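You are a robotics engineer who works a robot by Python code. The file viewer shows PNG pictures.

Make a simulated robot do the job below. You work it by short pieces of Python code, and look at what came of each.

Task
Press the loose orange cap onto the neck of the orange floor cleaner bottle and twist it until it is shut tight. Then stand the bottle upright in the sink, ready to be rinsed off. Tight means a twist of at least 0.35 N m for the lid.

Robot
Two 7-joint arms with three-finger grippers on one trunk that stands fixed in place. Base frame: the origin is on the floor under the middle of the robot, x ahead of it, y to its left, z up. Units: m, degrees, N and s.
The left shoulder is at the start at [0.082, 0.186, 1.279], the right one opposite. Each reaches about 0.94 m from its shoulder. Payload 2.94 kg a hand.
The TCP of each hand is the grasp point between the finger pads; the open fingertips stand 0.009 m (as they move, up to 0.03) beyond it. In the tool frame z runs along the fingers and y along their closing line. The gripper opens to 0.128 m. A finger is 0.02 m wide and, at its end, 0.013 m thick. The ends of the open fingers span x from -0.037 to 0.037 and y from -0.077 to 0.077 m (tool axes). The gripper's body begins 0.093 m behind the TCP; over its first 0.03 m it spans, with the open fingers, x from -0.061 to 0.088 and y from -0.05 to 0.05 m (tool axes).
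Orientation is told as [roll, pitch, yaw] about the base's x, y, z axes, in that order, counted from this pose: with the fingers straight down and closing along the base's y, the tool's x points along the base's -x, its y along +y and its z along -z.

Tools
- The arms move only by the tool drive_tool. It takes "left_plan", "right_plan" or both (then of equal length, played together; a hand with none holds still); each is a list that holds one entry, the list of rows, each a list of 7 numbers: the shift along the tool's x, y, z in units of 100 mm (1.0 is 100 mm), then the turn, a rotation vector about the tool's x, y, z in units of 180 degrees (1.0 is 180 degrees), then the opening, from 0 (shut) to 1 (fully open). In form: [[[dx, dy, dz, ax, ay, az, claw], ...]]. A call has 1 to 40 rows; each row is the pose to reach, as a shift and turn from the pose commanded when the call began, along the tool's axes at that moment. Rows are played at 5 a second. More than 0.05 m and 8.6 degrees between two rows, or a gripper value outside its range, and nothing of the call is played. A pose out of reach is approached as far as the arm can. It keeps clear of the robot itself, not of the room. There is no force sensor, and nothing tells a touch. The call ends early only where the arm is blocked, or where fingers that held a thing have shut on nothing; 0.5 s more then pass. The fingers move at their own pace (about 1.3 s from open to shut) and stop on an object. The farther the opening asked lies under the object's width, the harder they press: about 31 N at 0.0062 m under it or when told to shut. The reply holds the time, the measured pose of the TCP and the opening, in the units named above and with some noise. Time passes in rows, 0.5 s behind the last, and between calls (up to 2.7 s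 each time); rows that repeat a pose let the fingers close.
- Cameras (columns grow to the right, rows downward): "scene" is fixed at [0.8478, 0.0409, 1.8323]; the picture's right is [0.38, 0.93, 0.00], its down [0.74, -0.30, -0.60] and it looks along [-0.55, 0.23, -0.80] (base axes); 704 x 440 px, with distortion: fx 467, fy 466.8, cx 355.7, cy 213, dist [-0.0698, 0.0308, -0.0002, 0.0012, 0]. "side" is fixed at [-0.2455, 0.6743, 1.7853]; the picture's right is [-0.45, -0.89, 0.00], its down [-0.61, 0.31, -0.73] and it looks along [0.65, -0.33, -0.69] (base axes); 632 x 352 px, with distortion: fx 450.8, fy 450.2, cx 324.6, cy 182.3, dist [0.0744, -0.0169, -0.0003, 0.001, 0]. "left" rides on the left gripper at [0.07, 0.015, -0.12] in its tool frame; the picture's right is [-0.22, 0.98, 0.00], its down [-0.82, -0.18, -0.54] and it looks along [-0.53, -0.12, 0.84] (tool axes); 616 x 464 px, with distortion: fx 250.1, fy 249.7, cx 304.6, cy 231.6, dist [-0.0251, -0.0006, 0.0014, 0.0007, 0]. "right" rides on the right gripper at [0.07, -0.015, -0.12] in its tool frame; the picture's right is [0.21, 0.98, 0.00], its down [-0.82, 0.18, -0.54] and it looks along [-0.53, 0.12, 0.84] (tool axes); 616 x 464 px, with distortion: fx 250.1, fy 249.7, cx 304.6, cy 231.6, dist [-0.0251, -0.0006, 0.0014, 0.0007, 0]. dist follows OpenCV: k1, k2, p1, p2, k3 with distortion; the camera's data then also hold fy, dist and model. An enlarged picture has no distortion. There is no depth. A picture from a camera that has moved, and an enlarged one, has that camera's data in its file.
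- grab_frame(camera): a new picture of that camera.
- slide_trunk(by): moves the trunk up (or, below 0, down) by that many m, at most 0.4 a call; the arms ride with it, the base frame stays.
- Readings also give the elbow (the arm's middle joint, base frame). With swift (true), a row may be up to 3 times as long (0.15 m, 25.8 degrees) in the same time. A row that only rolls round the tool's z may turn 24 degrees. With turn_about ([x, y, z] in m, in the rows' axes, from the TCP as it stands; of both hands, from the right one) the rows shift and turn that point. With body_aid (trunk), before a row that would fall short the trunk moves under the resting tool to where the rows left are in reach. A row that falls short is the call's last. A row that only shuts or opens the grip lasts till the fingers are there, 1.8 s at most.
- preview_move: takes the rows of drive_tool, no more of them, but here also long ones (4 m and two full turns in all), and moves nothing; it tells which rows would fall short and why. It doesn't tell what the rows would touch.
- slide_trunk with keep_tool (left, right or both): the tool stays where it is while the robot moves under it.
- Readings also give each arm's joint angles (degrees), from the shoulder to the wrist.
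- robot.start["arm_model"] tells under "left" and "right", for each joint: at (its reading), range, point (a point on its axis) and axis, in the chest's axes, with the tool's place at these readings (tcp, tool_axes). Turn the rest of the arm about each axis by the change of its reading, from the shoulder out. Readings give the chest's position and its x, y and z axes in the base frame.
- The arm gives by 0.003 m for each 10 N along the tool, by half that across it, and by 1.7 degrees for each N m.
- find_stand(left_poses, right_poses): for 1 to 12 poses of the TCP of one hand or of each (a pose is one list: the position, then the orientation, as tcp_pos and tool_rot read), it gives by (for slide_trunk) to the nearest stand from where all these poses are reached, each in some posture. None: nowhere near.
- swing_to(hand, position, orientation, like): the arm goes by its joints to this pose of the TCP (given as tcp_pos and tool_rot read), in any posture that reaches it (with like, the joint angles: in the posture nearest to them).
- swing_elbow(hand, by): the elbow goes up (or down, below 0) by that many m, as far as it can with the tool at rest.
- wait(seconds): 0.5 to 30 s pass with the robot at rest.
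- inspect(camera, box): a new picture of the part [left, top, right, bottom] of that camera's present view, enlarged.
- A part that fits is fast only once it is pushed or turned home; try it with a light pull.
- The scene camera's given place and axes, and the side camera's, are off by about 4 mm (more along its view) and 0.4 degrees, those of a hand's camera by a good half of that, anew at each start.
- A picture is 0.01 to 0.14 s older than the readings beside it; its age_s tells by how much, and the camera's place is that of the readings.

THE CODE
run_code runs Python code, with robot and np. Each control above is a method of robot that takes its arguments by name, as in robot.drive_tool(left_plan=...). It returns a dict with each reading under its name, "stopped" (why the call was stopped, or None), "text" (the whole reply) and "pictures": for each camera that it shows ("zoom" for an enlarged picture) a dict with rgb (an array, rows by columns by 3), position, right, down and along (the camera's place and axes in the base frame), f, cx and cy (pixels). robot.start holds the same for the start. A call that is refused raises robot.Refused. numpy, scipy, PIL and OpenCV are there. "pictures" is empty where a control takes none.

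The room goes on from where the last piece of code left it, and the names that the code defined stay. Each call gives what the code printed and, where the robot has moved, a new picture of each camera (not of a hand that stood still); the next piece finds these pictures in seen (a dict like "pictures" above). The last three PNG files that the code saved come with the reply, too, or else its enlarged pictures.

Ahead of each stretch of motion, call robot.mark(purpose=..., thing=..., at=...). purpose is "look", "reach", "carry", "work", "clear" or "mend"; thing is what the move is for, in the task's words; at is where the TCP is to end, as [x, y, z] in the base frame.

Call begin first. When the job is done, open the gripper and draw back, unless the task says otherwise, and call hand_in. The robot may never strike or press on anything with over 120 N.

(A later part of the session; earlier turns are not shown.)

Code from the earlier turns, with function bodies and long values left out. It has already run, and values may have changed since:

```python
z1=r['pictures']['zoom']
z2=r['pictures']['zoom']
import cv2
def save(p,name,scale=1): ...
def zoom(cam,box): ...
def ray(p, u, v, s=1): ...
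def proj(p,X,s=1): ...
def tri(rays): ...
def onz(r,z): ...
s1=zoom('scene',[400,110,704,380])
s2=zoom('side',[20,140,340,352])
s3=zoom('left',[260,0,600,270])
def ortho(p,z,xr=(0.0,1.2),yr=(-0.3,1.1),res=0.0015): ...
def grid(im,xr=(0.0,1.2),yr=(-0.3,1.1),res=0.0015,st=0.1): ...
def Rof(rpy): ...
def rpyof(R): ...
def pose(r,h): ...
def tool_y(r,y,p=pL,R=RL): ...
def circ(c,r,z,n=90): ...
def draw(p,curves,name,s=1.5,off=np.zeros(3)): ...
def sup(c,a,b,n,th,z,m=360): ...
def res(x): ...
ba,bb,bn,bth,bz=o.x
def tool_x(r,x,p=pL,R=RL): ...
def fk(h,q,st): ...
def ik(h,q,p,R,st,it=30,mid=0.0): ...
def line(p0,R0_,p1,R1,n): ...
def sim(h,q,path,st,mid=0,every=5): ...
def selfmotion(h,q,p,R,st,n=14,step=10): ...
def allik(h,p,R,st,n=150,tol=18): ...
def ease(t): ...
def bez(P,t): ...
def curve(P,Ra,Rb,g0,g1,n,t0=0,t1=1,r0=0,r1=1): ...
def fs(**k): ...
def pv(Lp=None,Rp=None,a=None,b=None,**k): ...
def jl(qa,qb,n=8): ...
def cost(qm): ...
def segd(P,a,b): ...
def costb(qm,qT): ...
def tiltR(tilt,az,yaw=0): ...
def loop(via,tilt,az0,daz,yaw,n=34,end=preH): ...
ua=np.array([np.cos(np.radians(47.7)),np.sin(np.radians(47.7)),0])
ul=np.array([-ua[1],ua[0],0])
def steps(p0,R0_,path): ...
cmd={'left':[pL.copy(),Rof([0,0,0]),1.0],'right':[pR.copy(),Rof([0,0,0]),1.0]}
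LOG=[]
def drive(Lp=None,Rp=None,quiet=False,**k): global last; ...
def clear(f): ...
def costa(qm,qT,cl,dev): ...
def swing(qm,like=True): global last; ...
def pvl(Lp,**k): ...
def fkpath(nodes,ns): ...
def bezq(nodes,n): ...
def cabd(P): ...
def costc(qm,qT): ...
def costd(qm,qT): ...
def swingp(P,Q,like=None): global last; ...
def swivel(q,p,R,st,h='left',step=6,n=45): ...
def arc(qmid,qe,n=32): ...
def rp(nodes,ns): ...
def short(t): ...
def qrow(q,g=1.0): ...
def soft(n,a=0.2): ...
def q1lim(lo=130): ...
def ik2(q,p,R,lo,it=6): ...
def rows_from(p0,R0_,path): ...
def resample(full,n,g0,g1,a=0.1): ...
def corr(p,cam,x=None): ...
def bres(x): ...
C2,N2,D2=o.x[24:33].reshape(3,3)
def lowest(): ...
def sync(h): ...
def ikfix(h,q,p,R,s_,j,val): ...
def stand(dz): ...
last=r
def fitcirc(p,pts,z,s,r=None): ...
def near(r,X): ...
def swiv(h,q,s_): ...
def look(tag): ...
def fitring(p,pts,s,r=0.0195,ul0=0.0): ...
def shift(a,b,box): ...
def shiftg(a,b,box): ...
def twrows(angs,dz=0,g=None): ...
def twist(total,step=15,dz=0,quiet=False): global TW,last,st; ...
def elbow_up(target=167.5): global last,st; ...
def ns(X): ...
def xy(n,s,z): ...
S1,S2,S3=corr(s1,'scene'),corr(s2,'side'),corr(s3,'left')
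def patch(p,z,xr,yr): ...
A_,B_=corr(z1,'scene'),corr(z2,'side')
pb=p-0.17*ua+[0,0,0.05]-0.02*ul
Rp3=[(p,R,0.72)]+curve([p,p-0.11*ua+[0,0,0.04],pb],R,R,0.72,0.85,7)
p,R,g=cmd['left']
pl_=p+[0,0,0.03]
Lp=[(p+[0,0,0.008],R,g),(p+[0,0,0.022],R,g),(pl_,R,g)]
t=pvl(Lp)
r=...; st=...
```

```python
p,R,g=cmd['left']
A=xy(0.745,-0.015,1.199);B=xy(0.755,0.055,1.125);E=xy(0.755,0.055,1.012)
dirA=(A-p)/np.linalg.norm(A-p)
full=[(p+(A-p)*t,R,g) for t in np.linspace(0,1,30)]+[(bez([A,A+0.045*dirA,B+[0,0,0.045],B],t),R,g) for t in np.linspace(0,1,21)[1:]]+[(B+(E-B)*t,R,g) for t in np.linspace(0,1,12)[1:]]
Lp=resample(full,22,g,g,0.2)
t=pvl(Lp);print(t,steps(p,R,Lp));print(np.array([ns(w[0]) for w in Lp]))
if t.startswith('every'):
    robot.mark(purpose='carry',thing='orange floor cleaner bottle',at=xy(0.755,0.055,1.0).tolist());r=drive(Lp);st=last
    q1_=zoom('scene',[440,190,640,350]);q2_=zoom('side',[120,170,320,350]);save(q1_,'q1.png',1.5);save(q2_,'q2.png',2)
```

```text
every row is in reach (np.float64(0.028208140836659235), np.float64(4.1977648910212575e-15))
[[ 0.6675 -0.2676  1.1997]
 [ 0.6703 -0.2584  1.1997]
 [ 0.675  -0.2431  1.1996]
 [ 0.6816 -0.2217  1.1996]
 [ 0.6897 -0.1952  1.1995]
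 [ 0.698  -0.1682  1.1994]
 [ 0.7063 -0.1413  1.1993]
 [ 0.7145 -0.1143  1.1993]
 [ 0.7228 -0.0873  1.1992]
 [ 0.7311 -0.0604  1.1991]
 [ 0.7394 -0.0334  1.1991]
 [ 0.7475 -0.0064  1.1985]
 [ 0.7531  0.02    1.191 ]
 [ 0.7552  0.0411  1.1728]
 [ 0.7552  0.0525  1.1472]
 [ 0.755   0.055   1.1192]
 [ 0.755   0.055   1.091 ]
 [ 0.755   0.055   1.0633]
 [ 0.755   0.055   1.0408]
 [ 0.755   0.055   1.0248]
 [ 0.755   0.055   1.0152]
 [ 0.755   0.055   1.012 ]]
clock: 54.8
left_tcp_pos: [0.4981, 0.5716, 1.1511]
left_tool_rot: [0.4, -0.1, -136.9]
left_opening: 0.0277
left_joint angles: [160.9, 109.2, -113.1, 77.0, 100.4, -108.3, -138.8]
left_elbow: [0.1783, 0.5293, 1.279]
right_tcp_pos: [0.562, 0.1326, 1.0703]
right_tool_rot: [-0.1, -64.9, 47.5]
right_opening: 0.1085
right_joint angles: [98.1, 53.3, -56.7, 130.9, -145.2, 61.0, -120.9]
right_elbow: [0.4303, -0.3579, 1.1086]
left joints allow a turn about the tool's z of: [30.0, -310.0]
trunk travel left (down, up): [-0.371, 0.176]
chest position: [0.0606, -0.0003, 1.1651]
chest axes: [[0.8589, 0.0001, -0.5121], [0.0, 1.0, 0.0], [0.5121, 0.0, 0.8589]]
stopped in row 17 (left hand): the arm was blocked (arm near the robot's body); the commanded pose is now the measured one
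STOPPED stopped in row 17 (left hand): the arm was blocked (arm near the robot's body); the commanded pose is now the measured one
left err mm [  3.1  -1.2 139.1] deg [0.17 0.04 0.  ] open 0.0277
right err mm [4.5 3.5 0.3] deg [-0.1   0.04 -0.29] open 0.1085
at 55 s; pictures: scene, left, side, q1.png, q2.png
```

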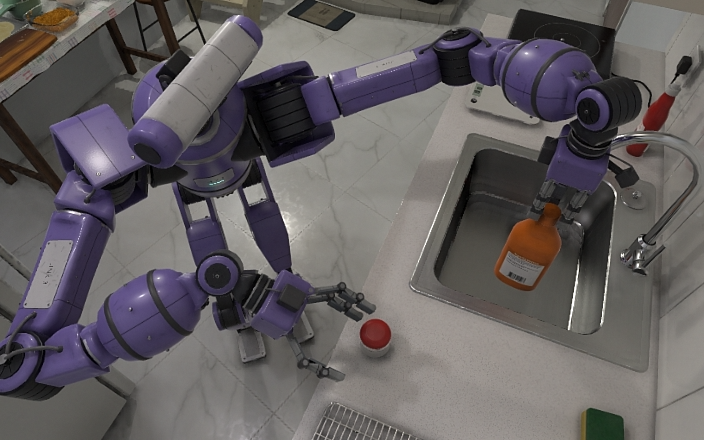

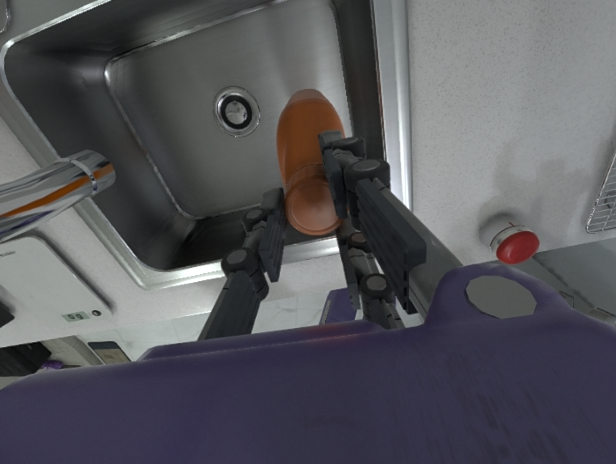

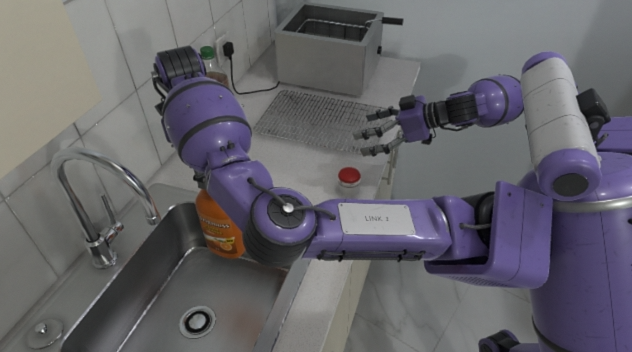

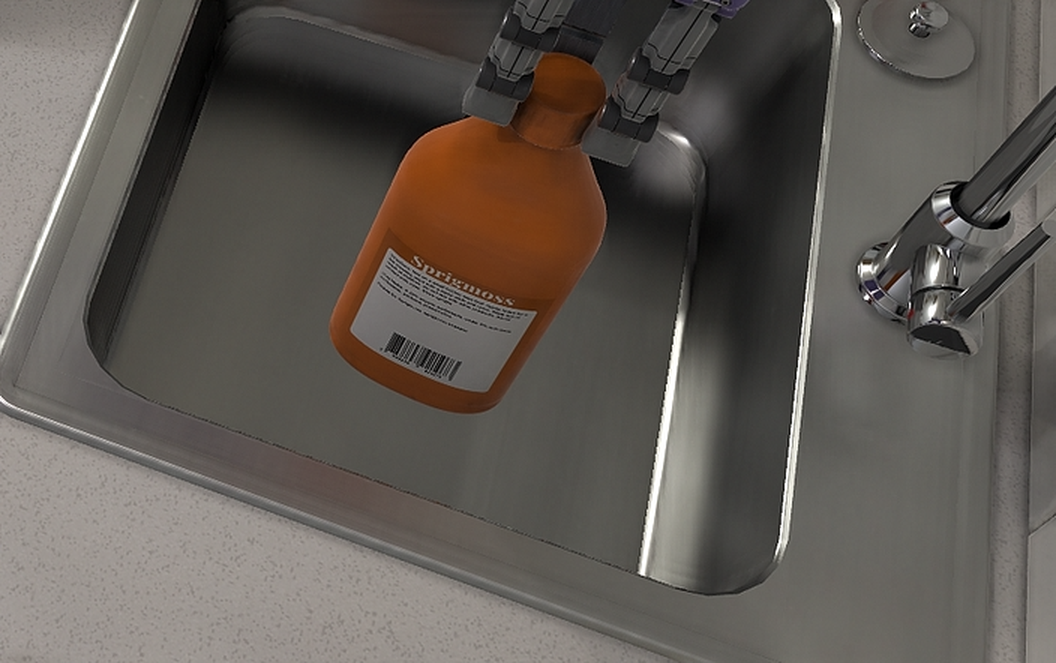

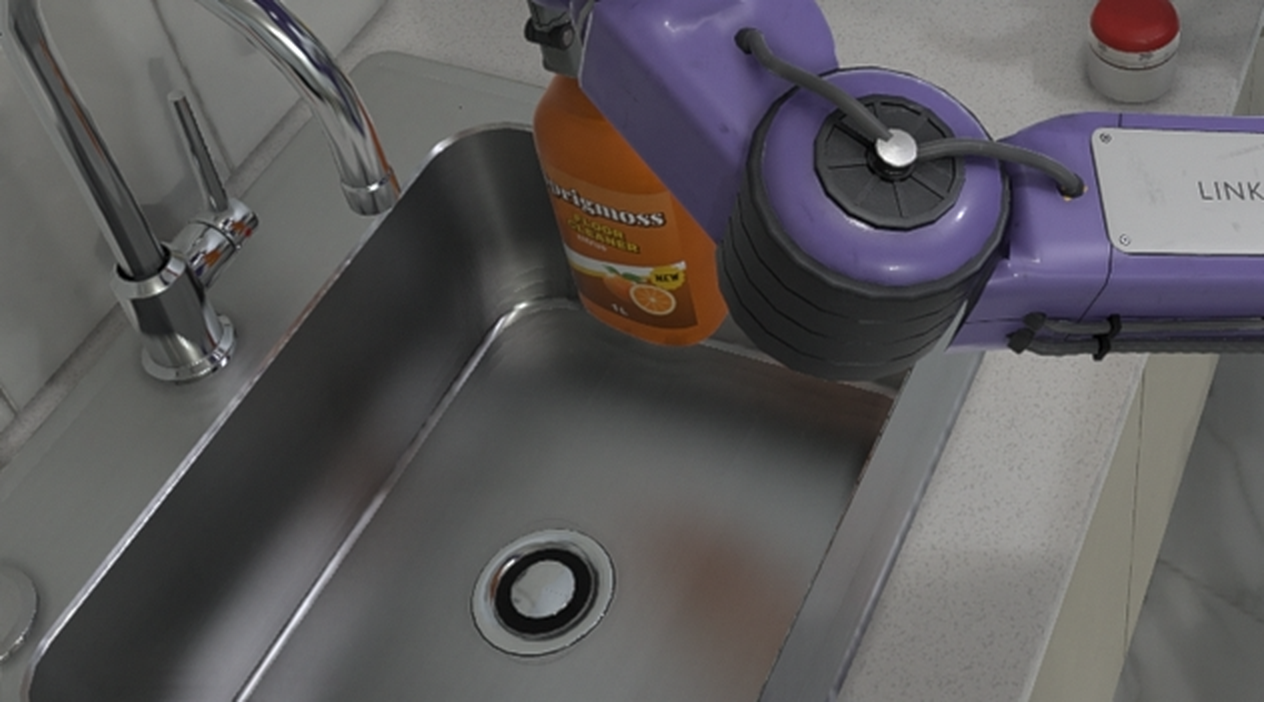

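```python
sync('left');Rb=Rof([0,0,-136.9])
q=np.array(st['left_joint angles']);P,Q,pts,_=fk('left',q,st)
for v in(150,156,160.9,164,168):
    q2,e=ikfix('left',q,P,Q,st,0,v);print(np.round(q2,1),np.round(fk('left',q2,st)[2][3],4),round(swiv('left',q2,st),2))
p,R,g=cmd['left']
Lp=[(p+(E-p)*u,R,g) for u in soft(8,0.25)];print(pvl(Lp));sim('left',q,Lp,st,0,2)
n4=zoom('left',[280,160,350,238]);save(n4,'n4.png',1.5)
```

```text
[ 150.   109.3 -102.    77.2  100.7 -108.5 -138.7] [0.1798 0.5315 1.2772] 94.77
[ 156.   109.2 -108.1   77.1  100.5 -108.4 -138.8] [0.1796 0.5313 1.278 ] 94.8
[ 160.9  109.2 -113.1   77.   100.4 -108.3 -138.8] [0.1794 0.5311 1.2787] 94.79
[ 164.   109.2 -116.3   76.9  100.3 -108.2 -138.8] [0.1792 0.531  1.2791] 94.78
[ 168.   109.1 -120.3   76.8  100.2 -108.1 -138.9] [0.179  0.5308 1.2798] 94.73
every row is in reach
1 [0.498 0.572 1.128] [ 159.  110. -115.   79.  101. -105. -138.] elb [0.175 0.534 1.273] 0.0
3 [0.497 0.572 1.082] [ 156.  112. -118.   83.  101.  -99. -138.] elb [0.165 0.538 1.262] 0.0
5 [0.495 0.573 1.035] [ 153.  113. -122.   86.  102.  -92. -137.] elb [0.159 0.54  1.256] 0.0
7 [0.495 0.573 1.012] [ 152.  114. -124.   87.  102.  -88. -137.] elb [0.158 0.541 1.254] 0.0
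at 55 s; pictures: scene, side, n4.png
```

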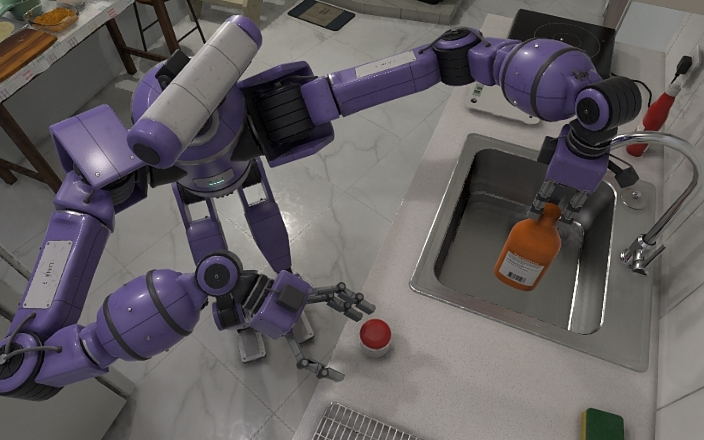

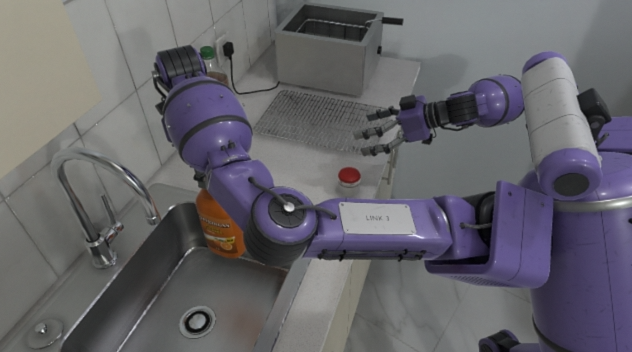

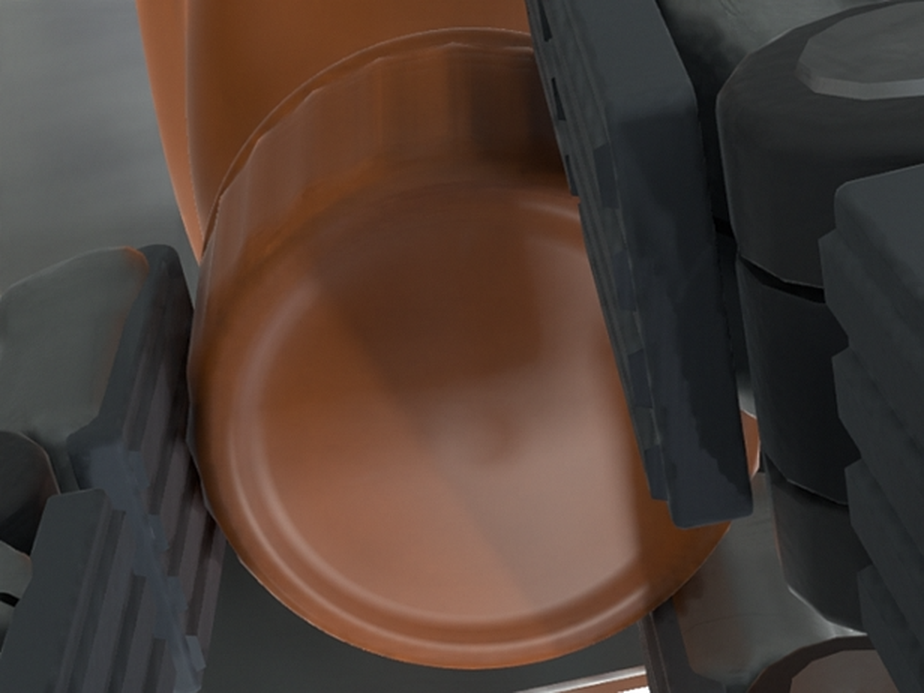

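```python
robot.mark(purpose='mend',thing='orange floor cleaner bottle',at=cmd['left'][0].tolist())
try:
    r=robot.swing_elbow(hand='left',by=0.01);last=st=r;print(r['text'])
except robot.Refused as e: print('refused',e)
```

```text
clock: 55.6
left_tcp_pos: [0.4975, 0.573, 1.1528]
left_tool_rot: [0.4, -0.1, -136.9]
left_opening: 0.0277
left_joint angles: [160.9, 109.1, -113.1, 76.8, 100.4, -108.3, -138.9]
left_elbow: [0.1814, 0.5295, 1.2794]
right_tcp_pos: [0.5623, 0.133, 1.07]
right_tool_rot: [-0.1, -64.8, 47.7]
right_opening: 0.1085
right_joint angles: [98.1, 53.3, -56.7, 130.9, -145.2, 61.0, -120.9]
right_elbow: [0.4303, -0.3579, 1.1086]
trunk travel left (down, up): [-0.371, 0.176]
chest position: [0.061, 0.0002, 1.165]
chest axes: [[0.8587, -0.0002, -0.5124], [0.0, 1.0, -0.0004], [0.5124, 0.0004, 0.8587]]
at 56 s; pictures: scene, side
```

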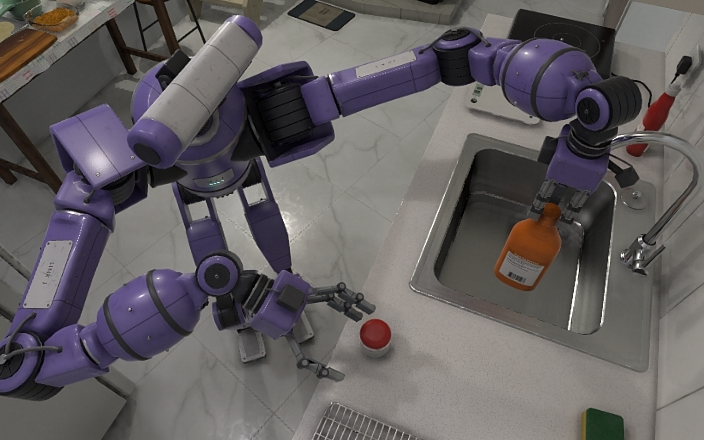

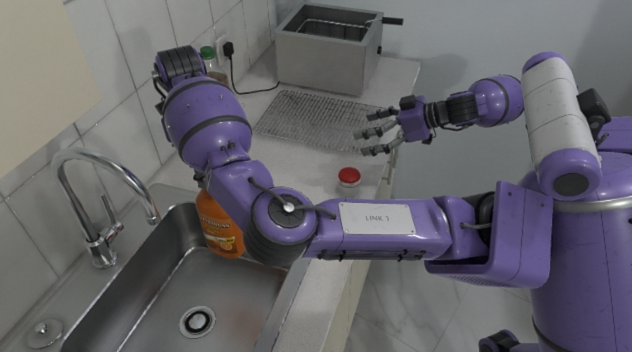

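```python
p,R,g=cmd['left'];E=np.array([p[0],p[1],1.014])
Lp=[(p+(E-p)*u,R,g) for u in soft(8,0.25)];t=pvl(Lp);print(t)
if t.startswith('every'):
    robot.mark(purpose='carry',thing='orange floor cleaner bottle',at=[p[0],p[1],1.0]);r=drive(Lp);st=last
    if r['stopped'] or 'out of reach' in r['text']: sync('left')
```

```text
every row is in reach
clock: 56.3
left_tcp_pos: [0.4976, 0.5728, 1.1526]
left_tool_rot: [0.4, -0.1, -136.9]
left_opening: 0.0277
left_joint angles: [160.7, 109.1, -112.9, 76.9, 100.4, -108.2, -138.8]
left_elbow: [0.1814, 0.5295, 1.2794]
right_tcp_pos: [0.5622, 0.1331, 1.0701]
right_tool_rot: [-0.1, -64.8, 47.7]
right_opening: 0.1085
right_joint angles: [98.1, 53.3, -56.7, 130.9, -145.2, 61.0, -120.9]
right_elbow: [0.4303, -0.3579, 1.1086]
left joints allow a turn about the tool's z of: [30.0, -310.0]
trunk travel left (down, up): [-0.371, 0.176]
chest position: [0.0609, 0.0003, 1.1651]
chest axes: [[0.8588, -0.0003, -0.5124], [0.0, 1.0, -0.0005], [0.5124, 0.0004, 0.8588]]
stopped in row 2 (left hand): the arm was blocked (arm near the robot's body); the commanded pose is now the measured one
STOPPED stopped in row 2 (left hand): the arm was blocked (arm near the robot's body); the commanded pose is now the measured one
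left err mm [ -0.5   1.2 138.6] deg [0. 0. 0.] open 0.0277
right err mm [4.7 4.  0.1] deg [-0.18  0.1  -0.09] open 0.1085
at 56 s; pictures: scene, side
```

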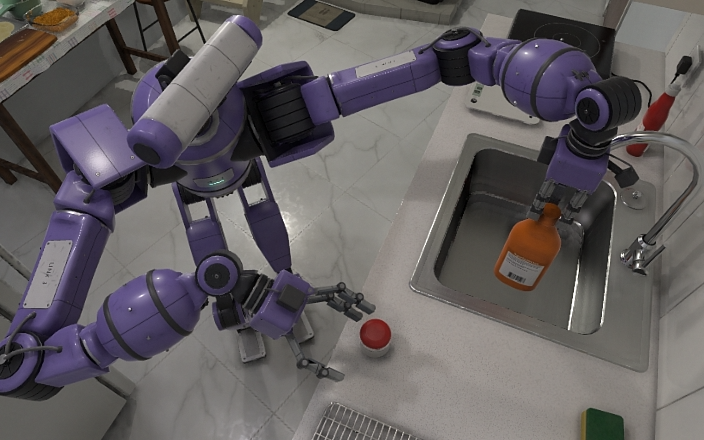

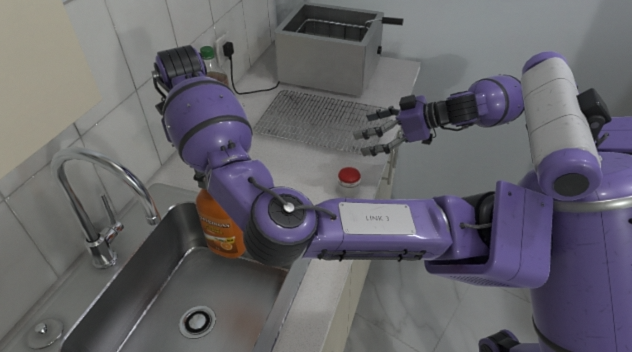

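```python
q=np.array(st['left_joint angles']);p,R,g=cmd['left']
print('carry, min-norm');sim('left',[165.6,66.4,-133.2,67.0,132.3,-91.4,-118.9],resample(full,22,g,g,0.2)[:16],st,0,4)
def run(q,seq):
    for pp,dz in seq: q,e=ik('left',q,pp,R,stand(dz),8)
    return q,e
P0_=fk('left',q,stand(-0.089))[0]
for d in(0.02,0.035): print('keep',d,run(q,[(P0_,-0.089-d*u) for u in np.linspace(0,1,6)]))
for d in(0.05,0.1,0.14):
    qq,e=run(q,[(P0_-[0,0,d*u],-0.089-d*u) for u in np.linspace(0,1,8)]);print('ride',d,np.round(qq,1),np.round(fk('left',qq,stand(-0.089-d))[2][3],3))
for n_,s_,z in((0.68,0.06,1.12),(0.68,0.1,1.11),(0.68,0.06,1.0),(0.84,0.04,1.15),(0.84,0.04,1.08),(0.84,0.04,1.0)):
    qq,e=run(q,[(P0_+(xy(n_,s_,z)-P0_)*u,-0.089) for u in np.linspace(0,1,8)])
    a,_=ikfix('left',qq,xy(n_,s_,z),R,st,0,161);b,_=ikfix('left',qq,xy(n_,s_,z),R,st,0,168)
    print((n_,s_,z),np.round(qq,1),np.round(a),np.round(b),round(fk('left',b,st)[2][3][2]-fk('left',a,st)[2][3][2],4))
```

```text
carry, min-norm
3 [0.639 0.325 1.2  ] [ 169.   73. -135.   71.  129.  -92. -121.] elb [0.309 0.397 1.404] 0.0
7 [0.586 0.424 1.199] [ 170.   88. -129.   75.  117. -100. -125.] elb [0.258 0.466 1.363] 0.0013
11 [0.533 0.524 1.199] [ 170.  100. -122.   72.  107. -108. -135.] elb [0.216 0.507 1.321] 0.0001
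15 [0.495 0.573 1.119] [ 168.  111. -124.   80.  100. -104. -138.] elb [0.171 0.536 1.268] 0.0
keep 0.02 (array([ 163.6303,  109.2111, -110.0312,   75.8823,   98.996 , -111.8792,
       -138.9558]), np.float64(2.8242507265666816e-16))
keep 0.035 (array([ 165.7521,  108.9567, -107.9588,   74.8279,   97.9256, -114.6931,
       -139.1432]), np.float64(4.2924058168733383e-16))
ride 0.05 [ 164.7  112.3 -108.7   79.5   97.9 -111.3 -137.9] [0.188 0.536 1.211]
ride 0.1 [ 168.3  115.  -104.4   81.8   95.8 -114.4 -137.1] [0.194 0.54  1.146]
ride 0.14 [ 169.4  116.9  -99.7   83.5   94.7 -115.  -136.6] [0.199 0.542 1.095]
(0.68, 0.06, 1.12) [ 163.1  121.2 -110.1   98.5   99.5 -111.  -127. ] [ 161.  121. -109.   98.  100. -110. -127.] [ 168.  121. -115.   98.   99. -112. -127.] -0.0073
(0.68, 0.1, 1.11) [ 163.   126.3 -108.5   98.8   96.3 -113.4 -131.6] [ 161.  126. -108.   99.   97. -113. -131.] [ 168.  126. -112.   99.   95. -115. -131.] -0.0105
(0.68, 0.06, 1.0) [ 155.3  125.1 -120.7  105.1   95.9  -93.2 -127.4] [ 161.  126. -125.  105.   95.  -95. -127.] [ 168.  127. -130.  104.   92.  -97. -127.] -0.0139
(0.84, 0.04, 1.15) [ 150.7   93.7 -116.9   48.1  107.6 -101.8 -155.5] [ 161.   90. -138.   47.  117.  -97. -157.] [ 168.   86. -156.   47.  129.  -93. -160.] 0.0208
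(0.84, 0.04, 1.08) [ 146.4   97.2 -120.7   56.6  110.9  -92.6 -152.6] [ 161.   93. -147.   56.  122.  -87. -155.] [ 168.   87. -166.   55.  134.  -82. -160.] 0.0257
(0.84, 0.04, 1.0) [ 140.    97.8 -125.5   61.7  115.5  -81.1 -151.9] [ 161.   86. -170.   60.  141.  -70. -161.] [ 168.   82. -185.   61.  149.  -64. -163.] 0.0269
at 56 s; pictures: none, as the robot has not moved
```

```python
u1=zoom('left',[90,0,400,290]);U1=corr(u1,'left')
cv=[sup(xy(0.68,0.07,0),ba,bb,bn,42,0.74),circ(xy(0.795,0.183,0),0.046,0.7395),np.array([xy(0.60,-0.02,.74),xy(0.60,0.39,.74),xy(0.925,0.39,.74),xy(0.925,-0.02,.74),xy(0.60,-0.02,.74)])]
draw(U1,cv,'d1.png',2)
for d in(0.025,0.03):
    qa,e=run(q,[(P0_,-0.089-d*u) for u in np.linspace(0,1,6)]);print(d,np.round(qa,1))
    M=xy(0.68,0.07,1.07)
    for u in(0.3,0.72,1): qa,e=run(qa,[(P0_+(M-P0_)*u,-0.089-d)]);print(np.round(qa,1),e)
    for z in(1.07,1.0):
        a,_=ikfix('left',qa,xy(0.68,0.07,z),R,stand(-0.089-d),0,161);b,_=ikfix('left',qa,xy(0.68,0.07,z),R,stand(-0.089-d),0,168)
        print(z,np.round(a),np.round(b),round(fk('left',b,stand(-0.089-d))[2][3][2]-fk('left',a,stand(-0.089-d))[2][3][2],4))
```

```text
0.025 [ 164.3  109.1 -109.3   75.5   98.6 -112.8 -139. ]
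[ 164.6  114.3 -109.4   84.2   98.4 -112.2 -135. ] 2.2406291776474207e-16
[ 164.4  121.  -109.7   94.9   97.9 -111.1 -130.4] 3.419540061188267e-16
[ 164.   125.2 -110.   101.3   97.4 -110.2 -127.9] 5.401085717592548e-16
1.07 [ 161.  125. -108.  101.   98. -109. -128.] [ 168.  126. -113.  101.   96. -111. -128.] -0.0103
1.0 [ 161.  128. -117.  105.   95. -100. -128.] [ 168.  129. -122.  105.   93. -103. -128.] -0.0144
0.03 [ 165.   109.1 -108.6   75.2   98.3 -113.8 -139.1]
[ 165.3  114.3 -108.7   83.9   98.2 -113.1 -135. ] 3.5647239491696486e-16
[ 165.1  121.  -109.    94.7   97.9 -112.1 -130.4] 4.497755178981357e-16
[ 164.8  125.2 -109.3  101.1   97.4 -111.2 -127.9] 3.302787596688103e-16
1.07 [ 161.  125. -107.  101.   98. -110. -128.] [ 168.  126. -112.  101.   97. -112. -128.] -0.0101
1.0 [ 161.  128. -116.  105.   95. -101. -128.] [ 168.  129. -120.  105.   93. -104. -128.] -0.0142
at 56 s; pictures: d1.png
```

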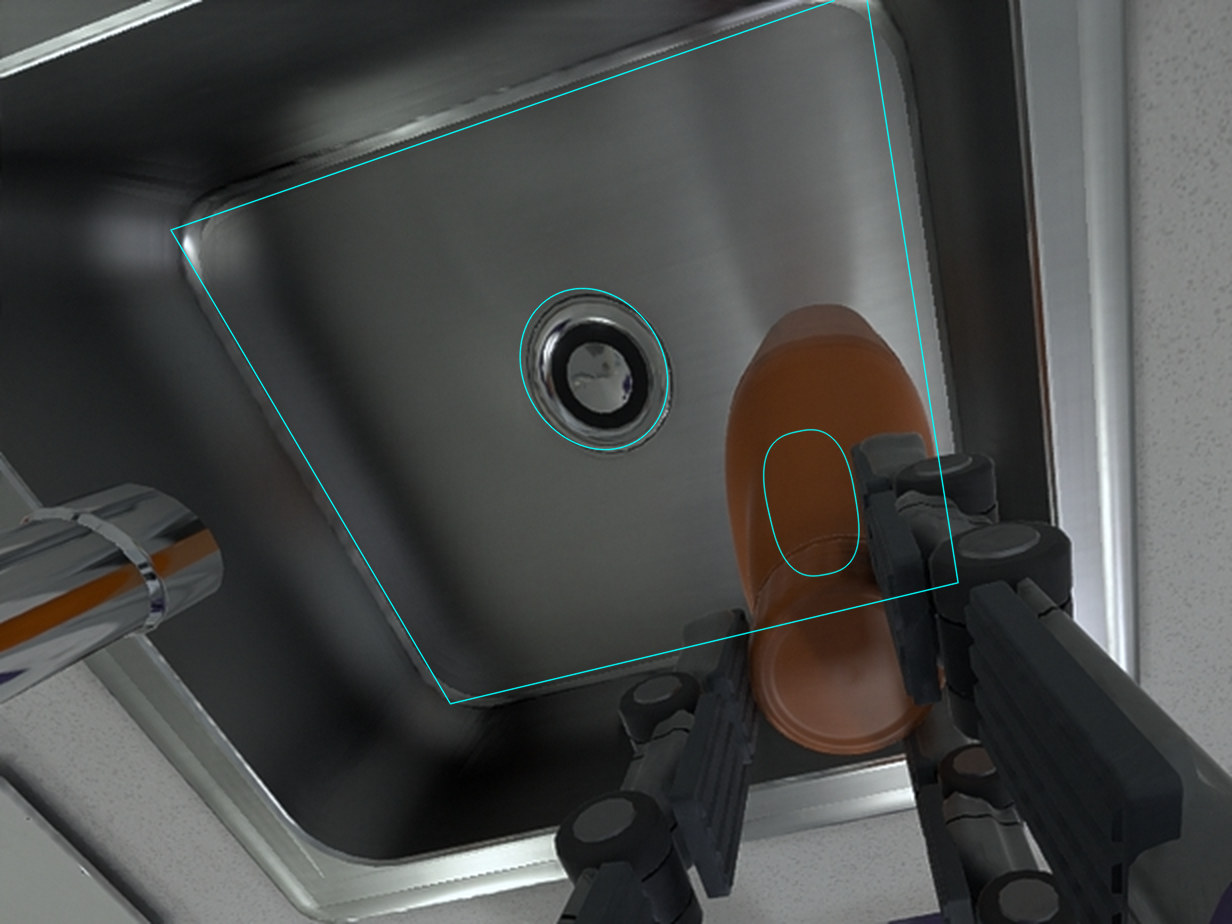

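```python
robot.mark(purpose='mend',thing='orange floor cleaner bottle',at=cmd['left'][0].tolist())
r=robot.slide_trunk(by=-0.025,keep_tool='left');last=st=r;print(r['text'])
sync('right')
if r['stopped']: sync('left')
```

```text
clock: 57.5
left_tcp_pos: [0.4974, 0.5734, 1.1526]
left_tool_rot: [0.4, -0.1, -136.8]
left_opening: 0.0277
left_joint angles: [168.4, 108.4, -115.5, 74.8, 99.1, -112.0, -139.3]
left_elbow: [0.1894, 0.529, 1.2581]
right_tcp_pos: [0.5623, 0.1312, 1.0456]
right_tool_rot: [-0.2, -64.8, 47.7]
right_opening: 0.1085
right_joint angles: [96.3, 51.8, -53.3, 131.5, -145.3, 63.5, -123.6]
right_elbow: [0.4308, -0.3543, 1.0613]
trunk travel left (down, up): [-0.346, 0.201]
chest position: [0.065, 0.001, 1.1403]
chest axes: [[0.8458, -0.0003, -0.5336], [0.0, 1.0, -0.0006], [0.5336, 0.0005, 0.8458]]
at 57 s; pictures: scene, right, side
```

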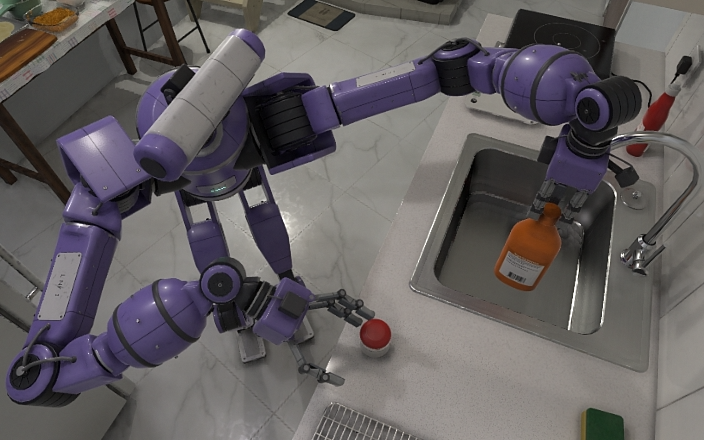

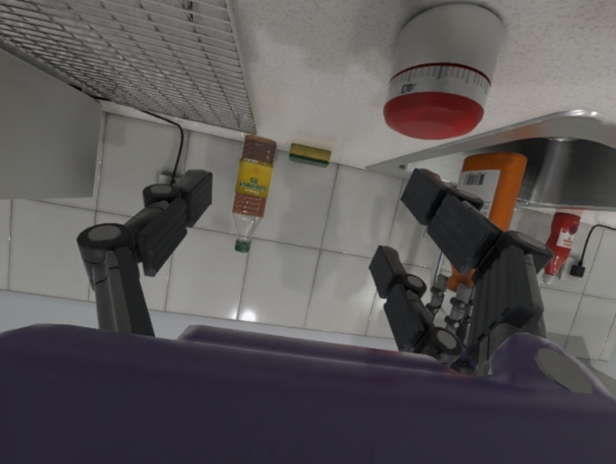

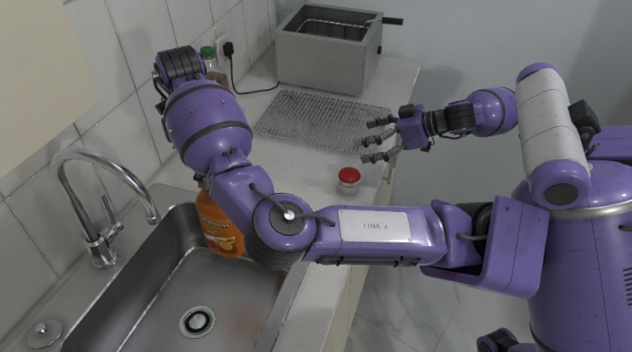

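```python
p,R,g=cmd['left'];M=xy(0.68,0.07,1.03)
Lp=[(p+(M-p)*u,R,g) for u in(0.12,0.38,0.67,0.9,1)];t=pvl(Lp);print(t,steps(p,R,Lp))
if t.startswith('every'):
    robot.mark(purpose='carry',thing='orange floor cleaner bottle',at=xy(0.68,0.07,1.0).tolist());r=drive(Lp);st=last
    if r['stopped'] or 'out of reach' in r['text']: sync('left')
    v1=zoom('scene',[440,190,600,330]);v2=zoom('side',[170,200,320,350]);save(v1,'v1.png',1.5);save(v2,'v2.png',2)
```

```text
every row is in reach (np.float64(0.04225001006391401), np.float64(0.0))
clock: 59.0
left_tcp_pos: [0.4321, 0.5278, 1.0286]
left_tool_rot: [0.5, -0.1, -136.8]
left_opening: 0.0277
left_joint angles: [161.2, 126.2, -115.1, 103.9, 96.4, -103.5, -127.4]
left_elbow: [0.1045, 0.5518, 1.1857]
right_tcp_pos: [0.5623, 0.1311, 1.0455]
right_tool_rot: [-0.2, -64.8, 47.7]
right_opening: 0.1085
right_joint angles: [96.3, 51.9, -53.3, 131.5, -145.3, 63.4, -123.6]
right_elbow: [0.4308, -0.3543, 1.0613]
left joints allow a turn about the tool's z of: [40.0, -110.0]
trunk travel left (down, up): [-0.346, 0.201]
chest position: [0.0649, 0.001, 1.1403]
chest axes: [[0.8458, -0.0003, -0.5336], [0.0, 1.0, -0.0005], [0.5336, 0.0005, 0.8458]]
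left err mm [ 0.8 -2.5 -1.4] deg [-0.07 -0.07  0.1 ] open 0.0277
right err mm [ 0.  -0.1 -0.1] deg [0. 0. 0.] open 0.1085
at 59 s; pictures: scene, left, side, v1.png, v2.png
```

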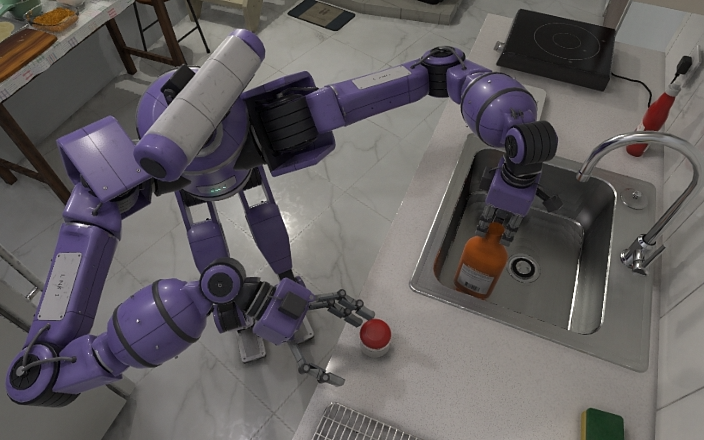

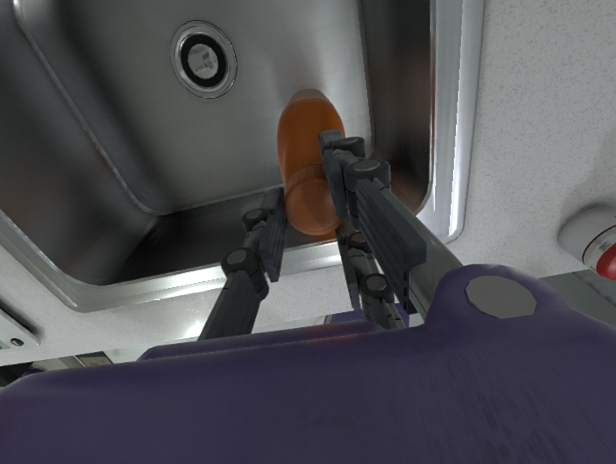

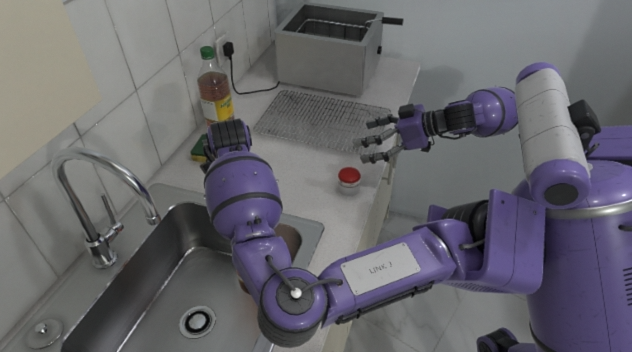

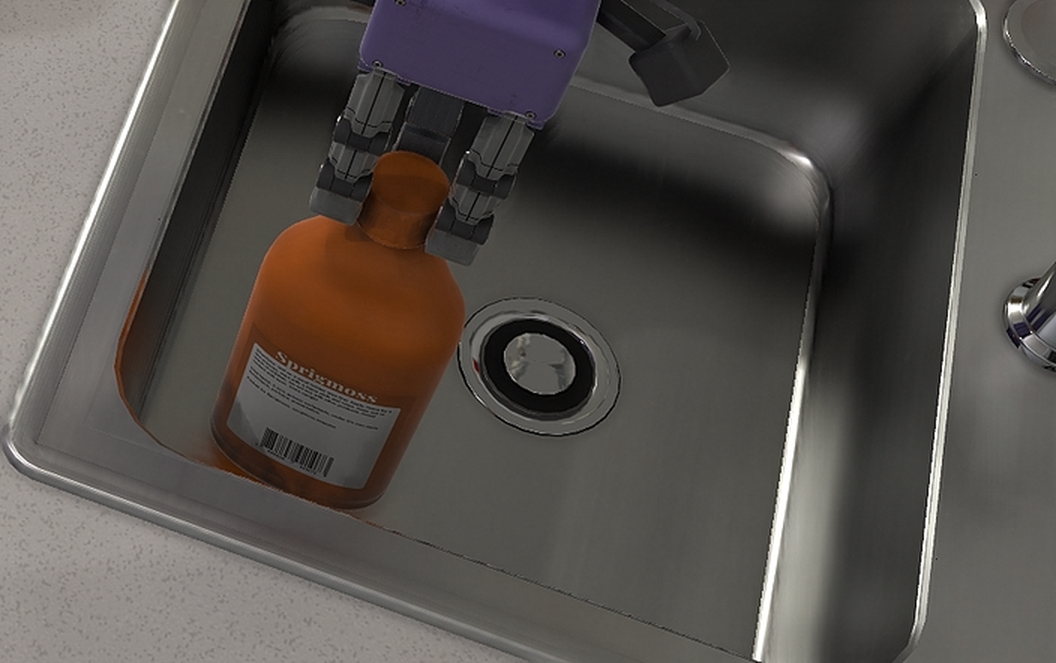

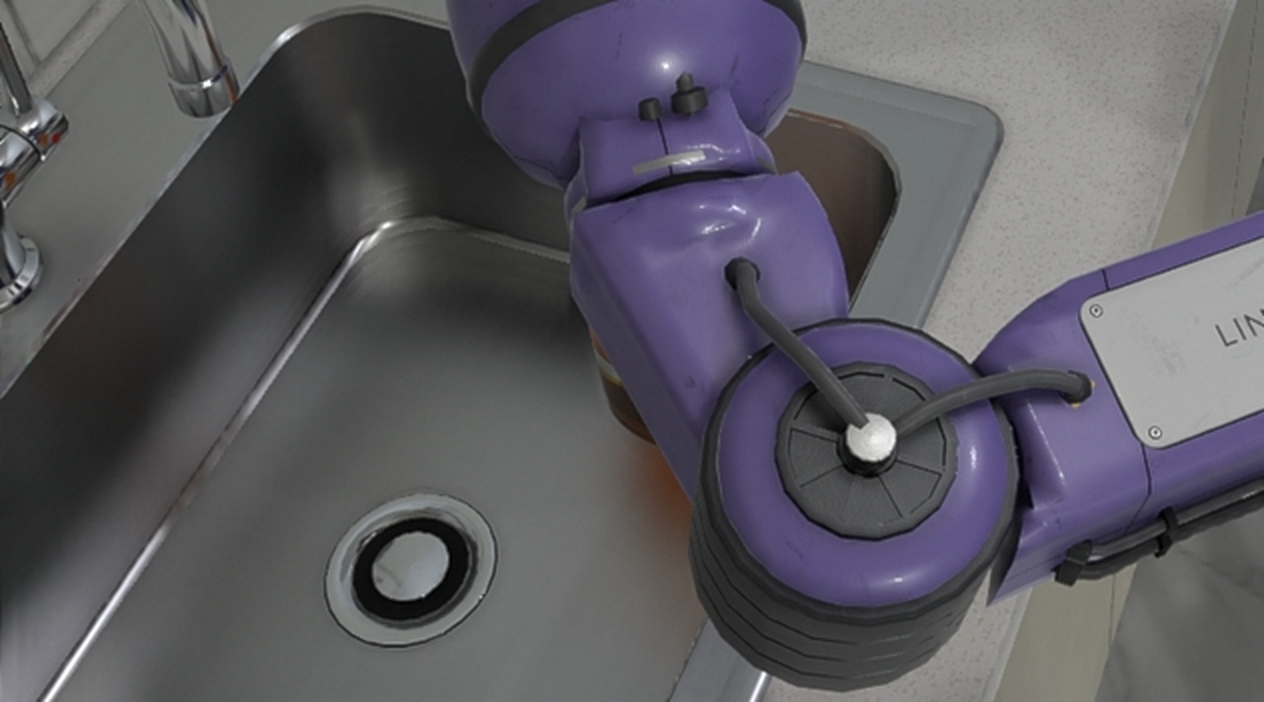

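```python
q=np.array(st['left_joint angles']);P,Q,pts,_=fk('left',q,st)
q2,e=ikfix('left',q,P,Q,st,0,168.5);dz=fk('left',q2,st)[2][3][2]-pts[3][2];print(dz)
robot.mark(purpose='mend',thing='orange floor cleaner bottle',at=cmd['left'][0].tolist())
r=robot.swing_elbow(hand='left',by=round(float(dz),3));last=st=r;print(r['text'])
p,R,g=cmd['left']
if r['left_joint angles'][0]>164 and not r['stopped']:
    Lp=[(np.array([p[0],p[1],z]),R,g) for z in(1.020,1.008,1.002,0.998)];t=pvl(Lp);print(t)
    if t.startswith('every'):
        robot.mark(purpose='carry',thing='orange floor cleaner bottle',at=Lp[-1][0].tolist());r=drive(Lp);st=last
        print(fk('left',r['left_joint angles'],r)[0],fk('left',LOG[-2]['left_joint angles'],LOG[-2])[0])
        if r['stopped'] or 'out of reach' in r['text']: sync('left')
        v3=zoom('scene',[440,190,600,330]);v4=zoom('left',[255,70,365,180]);save(v3,'v3.png',1.5);save(v4,'v4.png',1.5)
```

```text
-0.012871601520423548
clock: 59.6
left_tcp_pos: [0.4325, 0.5279, 1.029]
left_tool_rot: [0.4, -0.1, -136.8]
left_opening: 0.0277
left_joint angles: [168.9, 127.3, -120.4, 103.6, 94.3, -106.1, -127.2]
left_elbow: [0.1085, 0.5506, 1.1705]
right_tcp_pos: [0.5624, 0.1312, 1.0454]
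right_tool_rot: [-0.2, -64.8, 47.7]
right_opening: 0.1085
right_joint angles: [96.2, 51.8, -53.3, 131.5, -145.4, 63.4, -123.6]
right_elbow: [0.4308, -0.3543, 1.0613]
trunk travel left (down, up): [-0.346, 0.201]
chest position: [0.0649, 0.001, 1.1407]
chest axes: [[0.8459, -0.0003, -0.5333], [0.0, 1.0, -0.0006], [0.5333, 0.0005, 0.8459]]
every row is in reach
clock: 60.8
left_tcp_pos: [0.432, 0.5294, 1.0007]
left_tool_rot: [0.4, 0.0, -136.9]
left_opening: 0.0277
left_joint angles: [167.9, 128.4, -123.4, 104.4, 92.9, -102.3, -127.8]
left_elbow: [0.1041, 0.5493, 1.1638]
right_tcp_pos: [0.5619, 0.1315, 1.045]
right_tool_rot: [0.0, -64.9, 47.6]
right_opening: 0.1085
right_joint angles: [96.4, 51.9, -53.3, 131.6, -145.2, 63.5, -123.6]
right_elbow: [0.4308, -0.3537, 1.0633]
left joints allow a turn about the tool's z of: [40.0, -270.0]
trunk travel left (down, up): [-0.346, 0.201]
chest position: [0.0654, -0.0002, 1.1396]
chest axes: [[0.8457, 0.0002, -0.5336], [0.0, 1.0, 0.0003], [0.5336, -0.0003, 0.8457]]
left err mm [ 0.7 -0.9  2.7] deg [ 0.07 -0.07 -0.  ] open 0.0277
right err mm [-0.4  0.3 -0.6] deg [ 0.13 -0.    0.08] open 0.1085
[0.4323 0.5289 1.0004] [0.4312 0.5277 1.0286]
at 61 s; pictures: scene, left, side, v3.png, v4.png
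```

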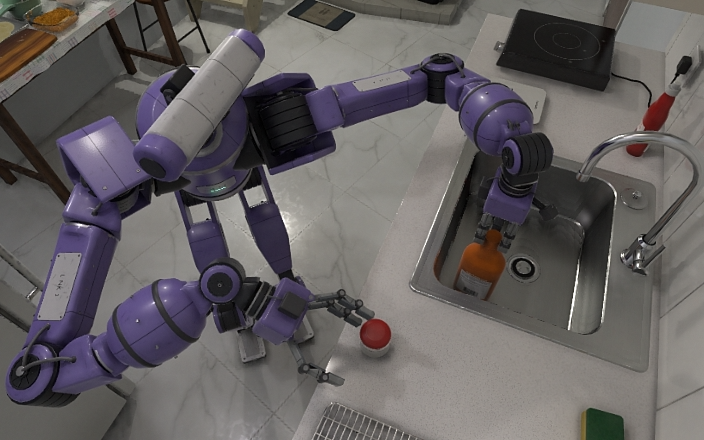

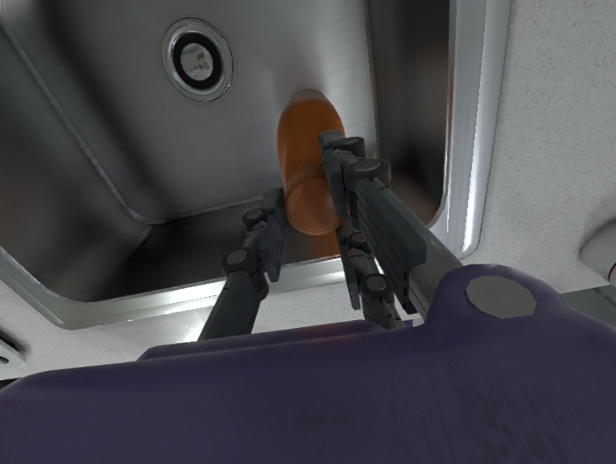

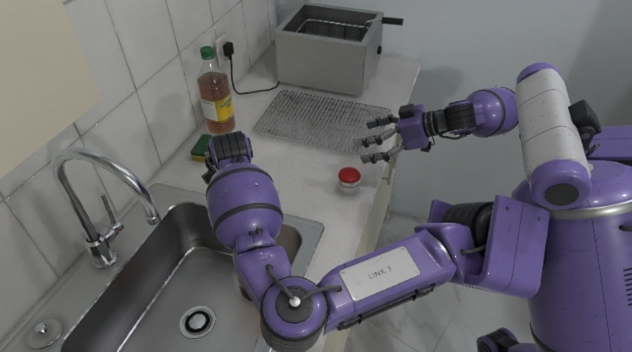

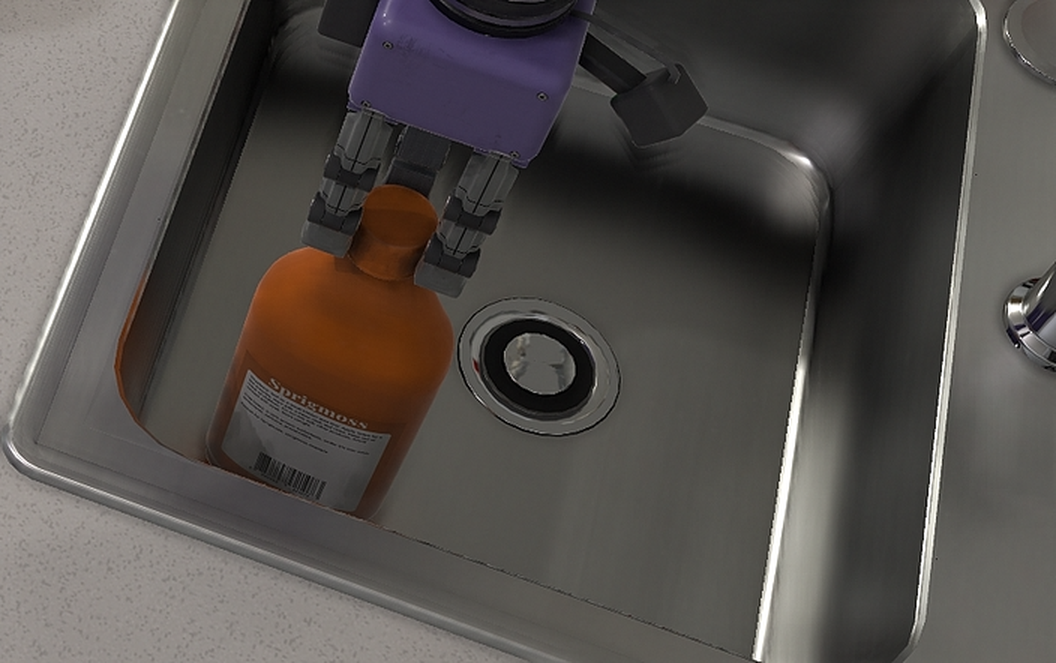

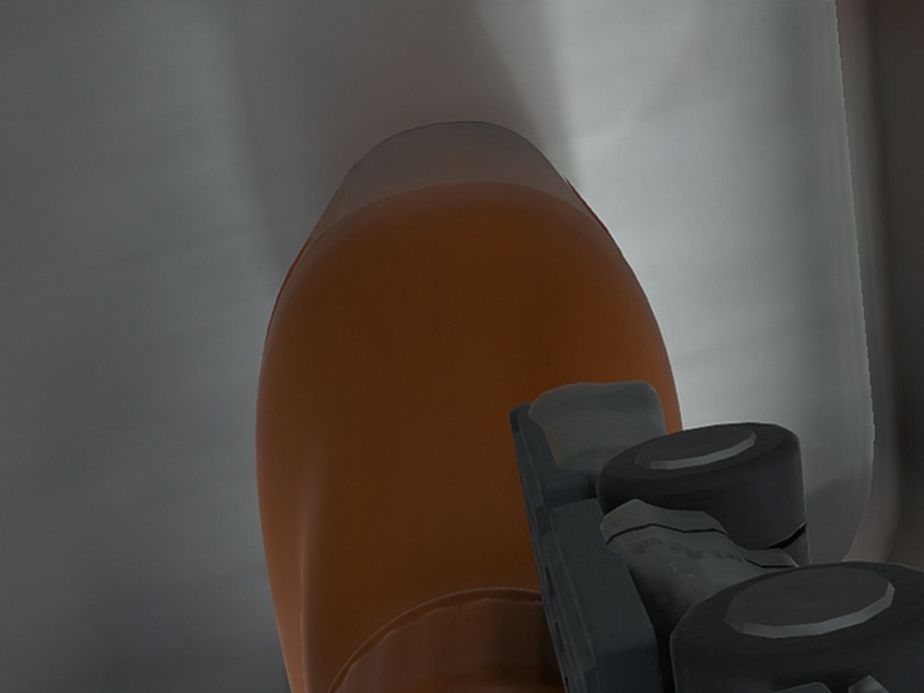

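```python
p,R,g=cmd['left'];U=xy(0.69,-0.02,1.125)
Lp=[(p,R,0.55)]+[(bez([p,p+[0,0,0.09],U],u),R,0.55+0.25*u) for u in(0.1,0.3,0.53,0.75,0.92,1)]
t=pvl(Lp);print(t,steps(p,R,Lp));print(np.array([ns(w[0]) for w in Lp]))
if t.startswith('every'):
    robot.mark(purpose='clear',thing='orange floor cleaner bottle',at=U.tolist());r=drive(Lp);st=last
    w1=zoom('scene',[440,190,600,330]);save(w1,'w1.png',1.5);w2=zoom('scene',[345,310,409,365]);save(w2,'w2.png',1.5)
```

```text
every row is in reach (np.float64(0.035740919620093854), np.float64(0.0))
[[ 0.68    0.07    0.998 ]
 [ 0.6801  0.0691  1.0155]
 [ 0.6809  0.0619  1.0472]
 [ 0.6828  0.0447  1.0785]
 [ 0.6856  0.0194  1.1032]
 [ 0.6885 -0.0062  1.1187]
 [ 0.69   -0.02    1.125 ]]
clock: 64.2
left_tcp_pos: [0.503, 0.474, 1.1233]
left_tool_rot: [0.3, 0.0, -136.8]
left_opening: 0.1024
left_joint angles: [162.3, 109.1, -110.6, 93.1, 105.2, -107.1, -121.3]
left_elbow: [0.1887, 0.5298, 1.2536]
right_tcp_pos: [0.5615, 0.1307, 1.0465]
right_tool_rot: [-0.1, -64.9, 47.6]
right_opening: 0.1085
right_joint angles: [96.4, 51.9, -53.3, 131.6, -145.2, 63.5, -123.5]
right_elbow: [0.4298, -0.3549, 1.0625]
left joints allow a turn about the tool's z of: [50.0, -290.0]
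trunk travel left (down, up): [-0.346, 0.201]
chest position: [0.0655, -0.0001, 1.1398]
chest axes: [[0.846, 0.0, -0.5332], [0.0, 1.0, 0.0], [0.5332, 0.0, 0.846]]
left err mm [ 1.   0.2 -1.7] deg [ 0.14 -0.    0.1 ] open 0.1024
right err mm [-0.8 -0.5  0.9] deg [ 0.1  -0.04 -0.01] open 0.1085
at 64 s; pictures: scene, left, side, w1.png, w2.png
```

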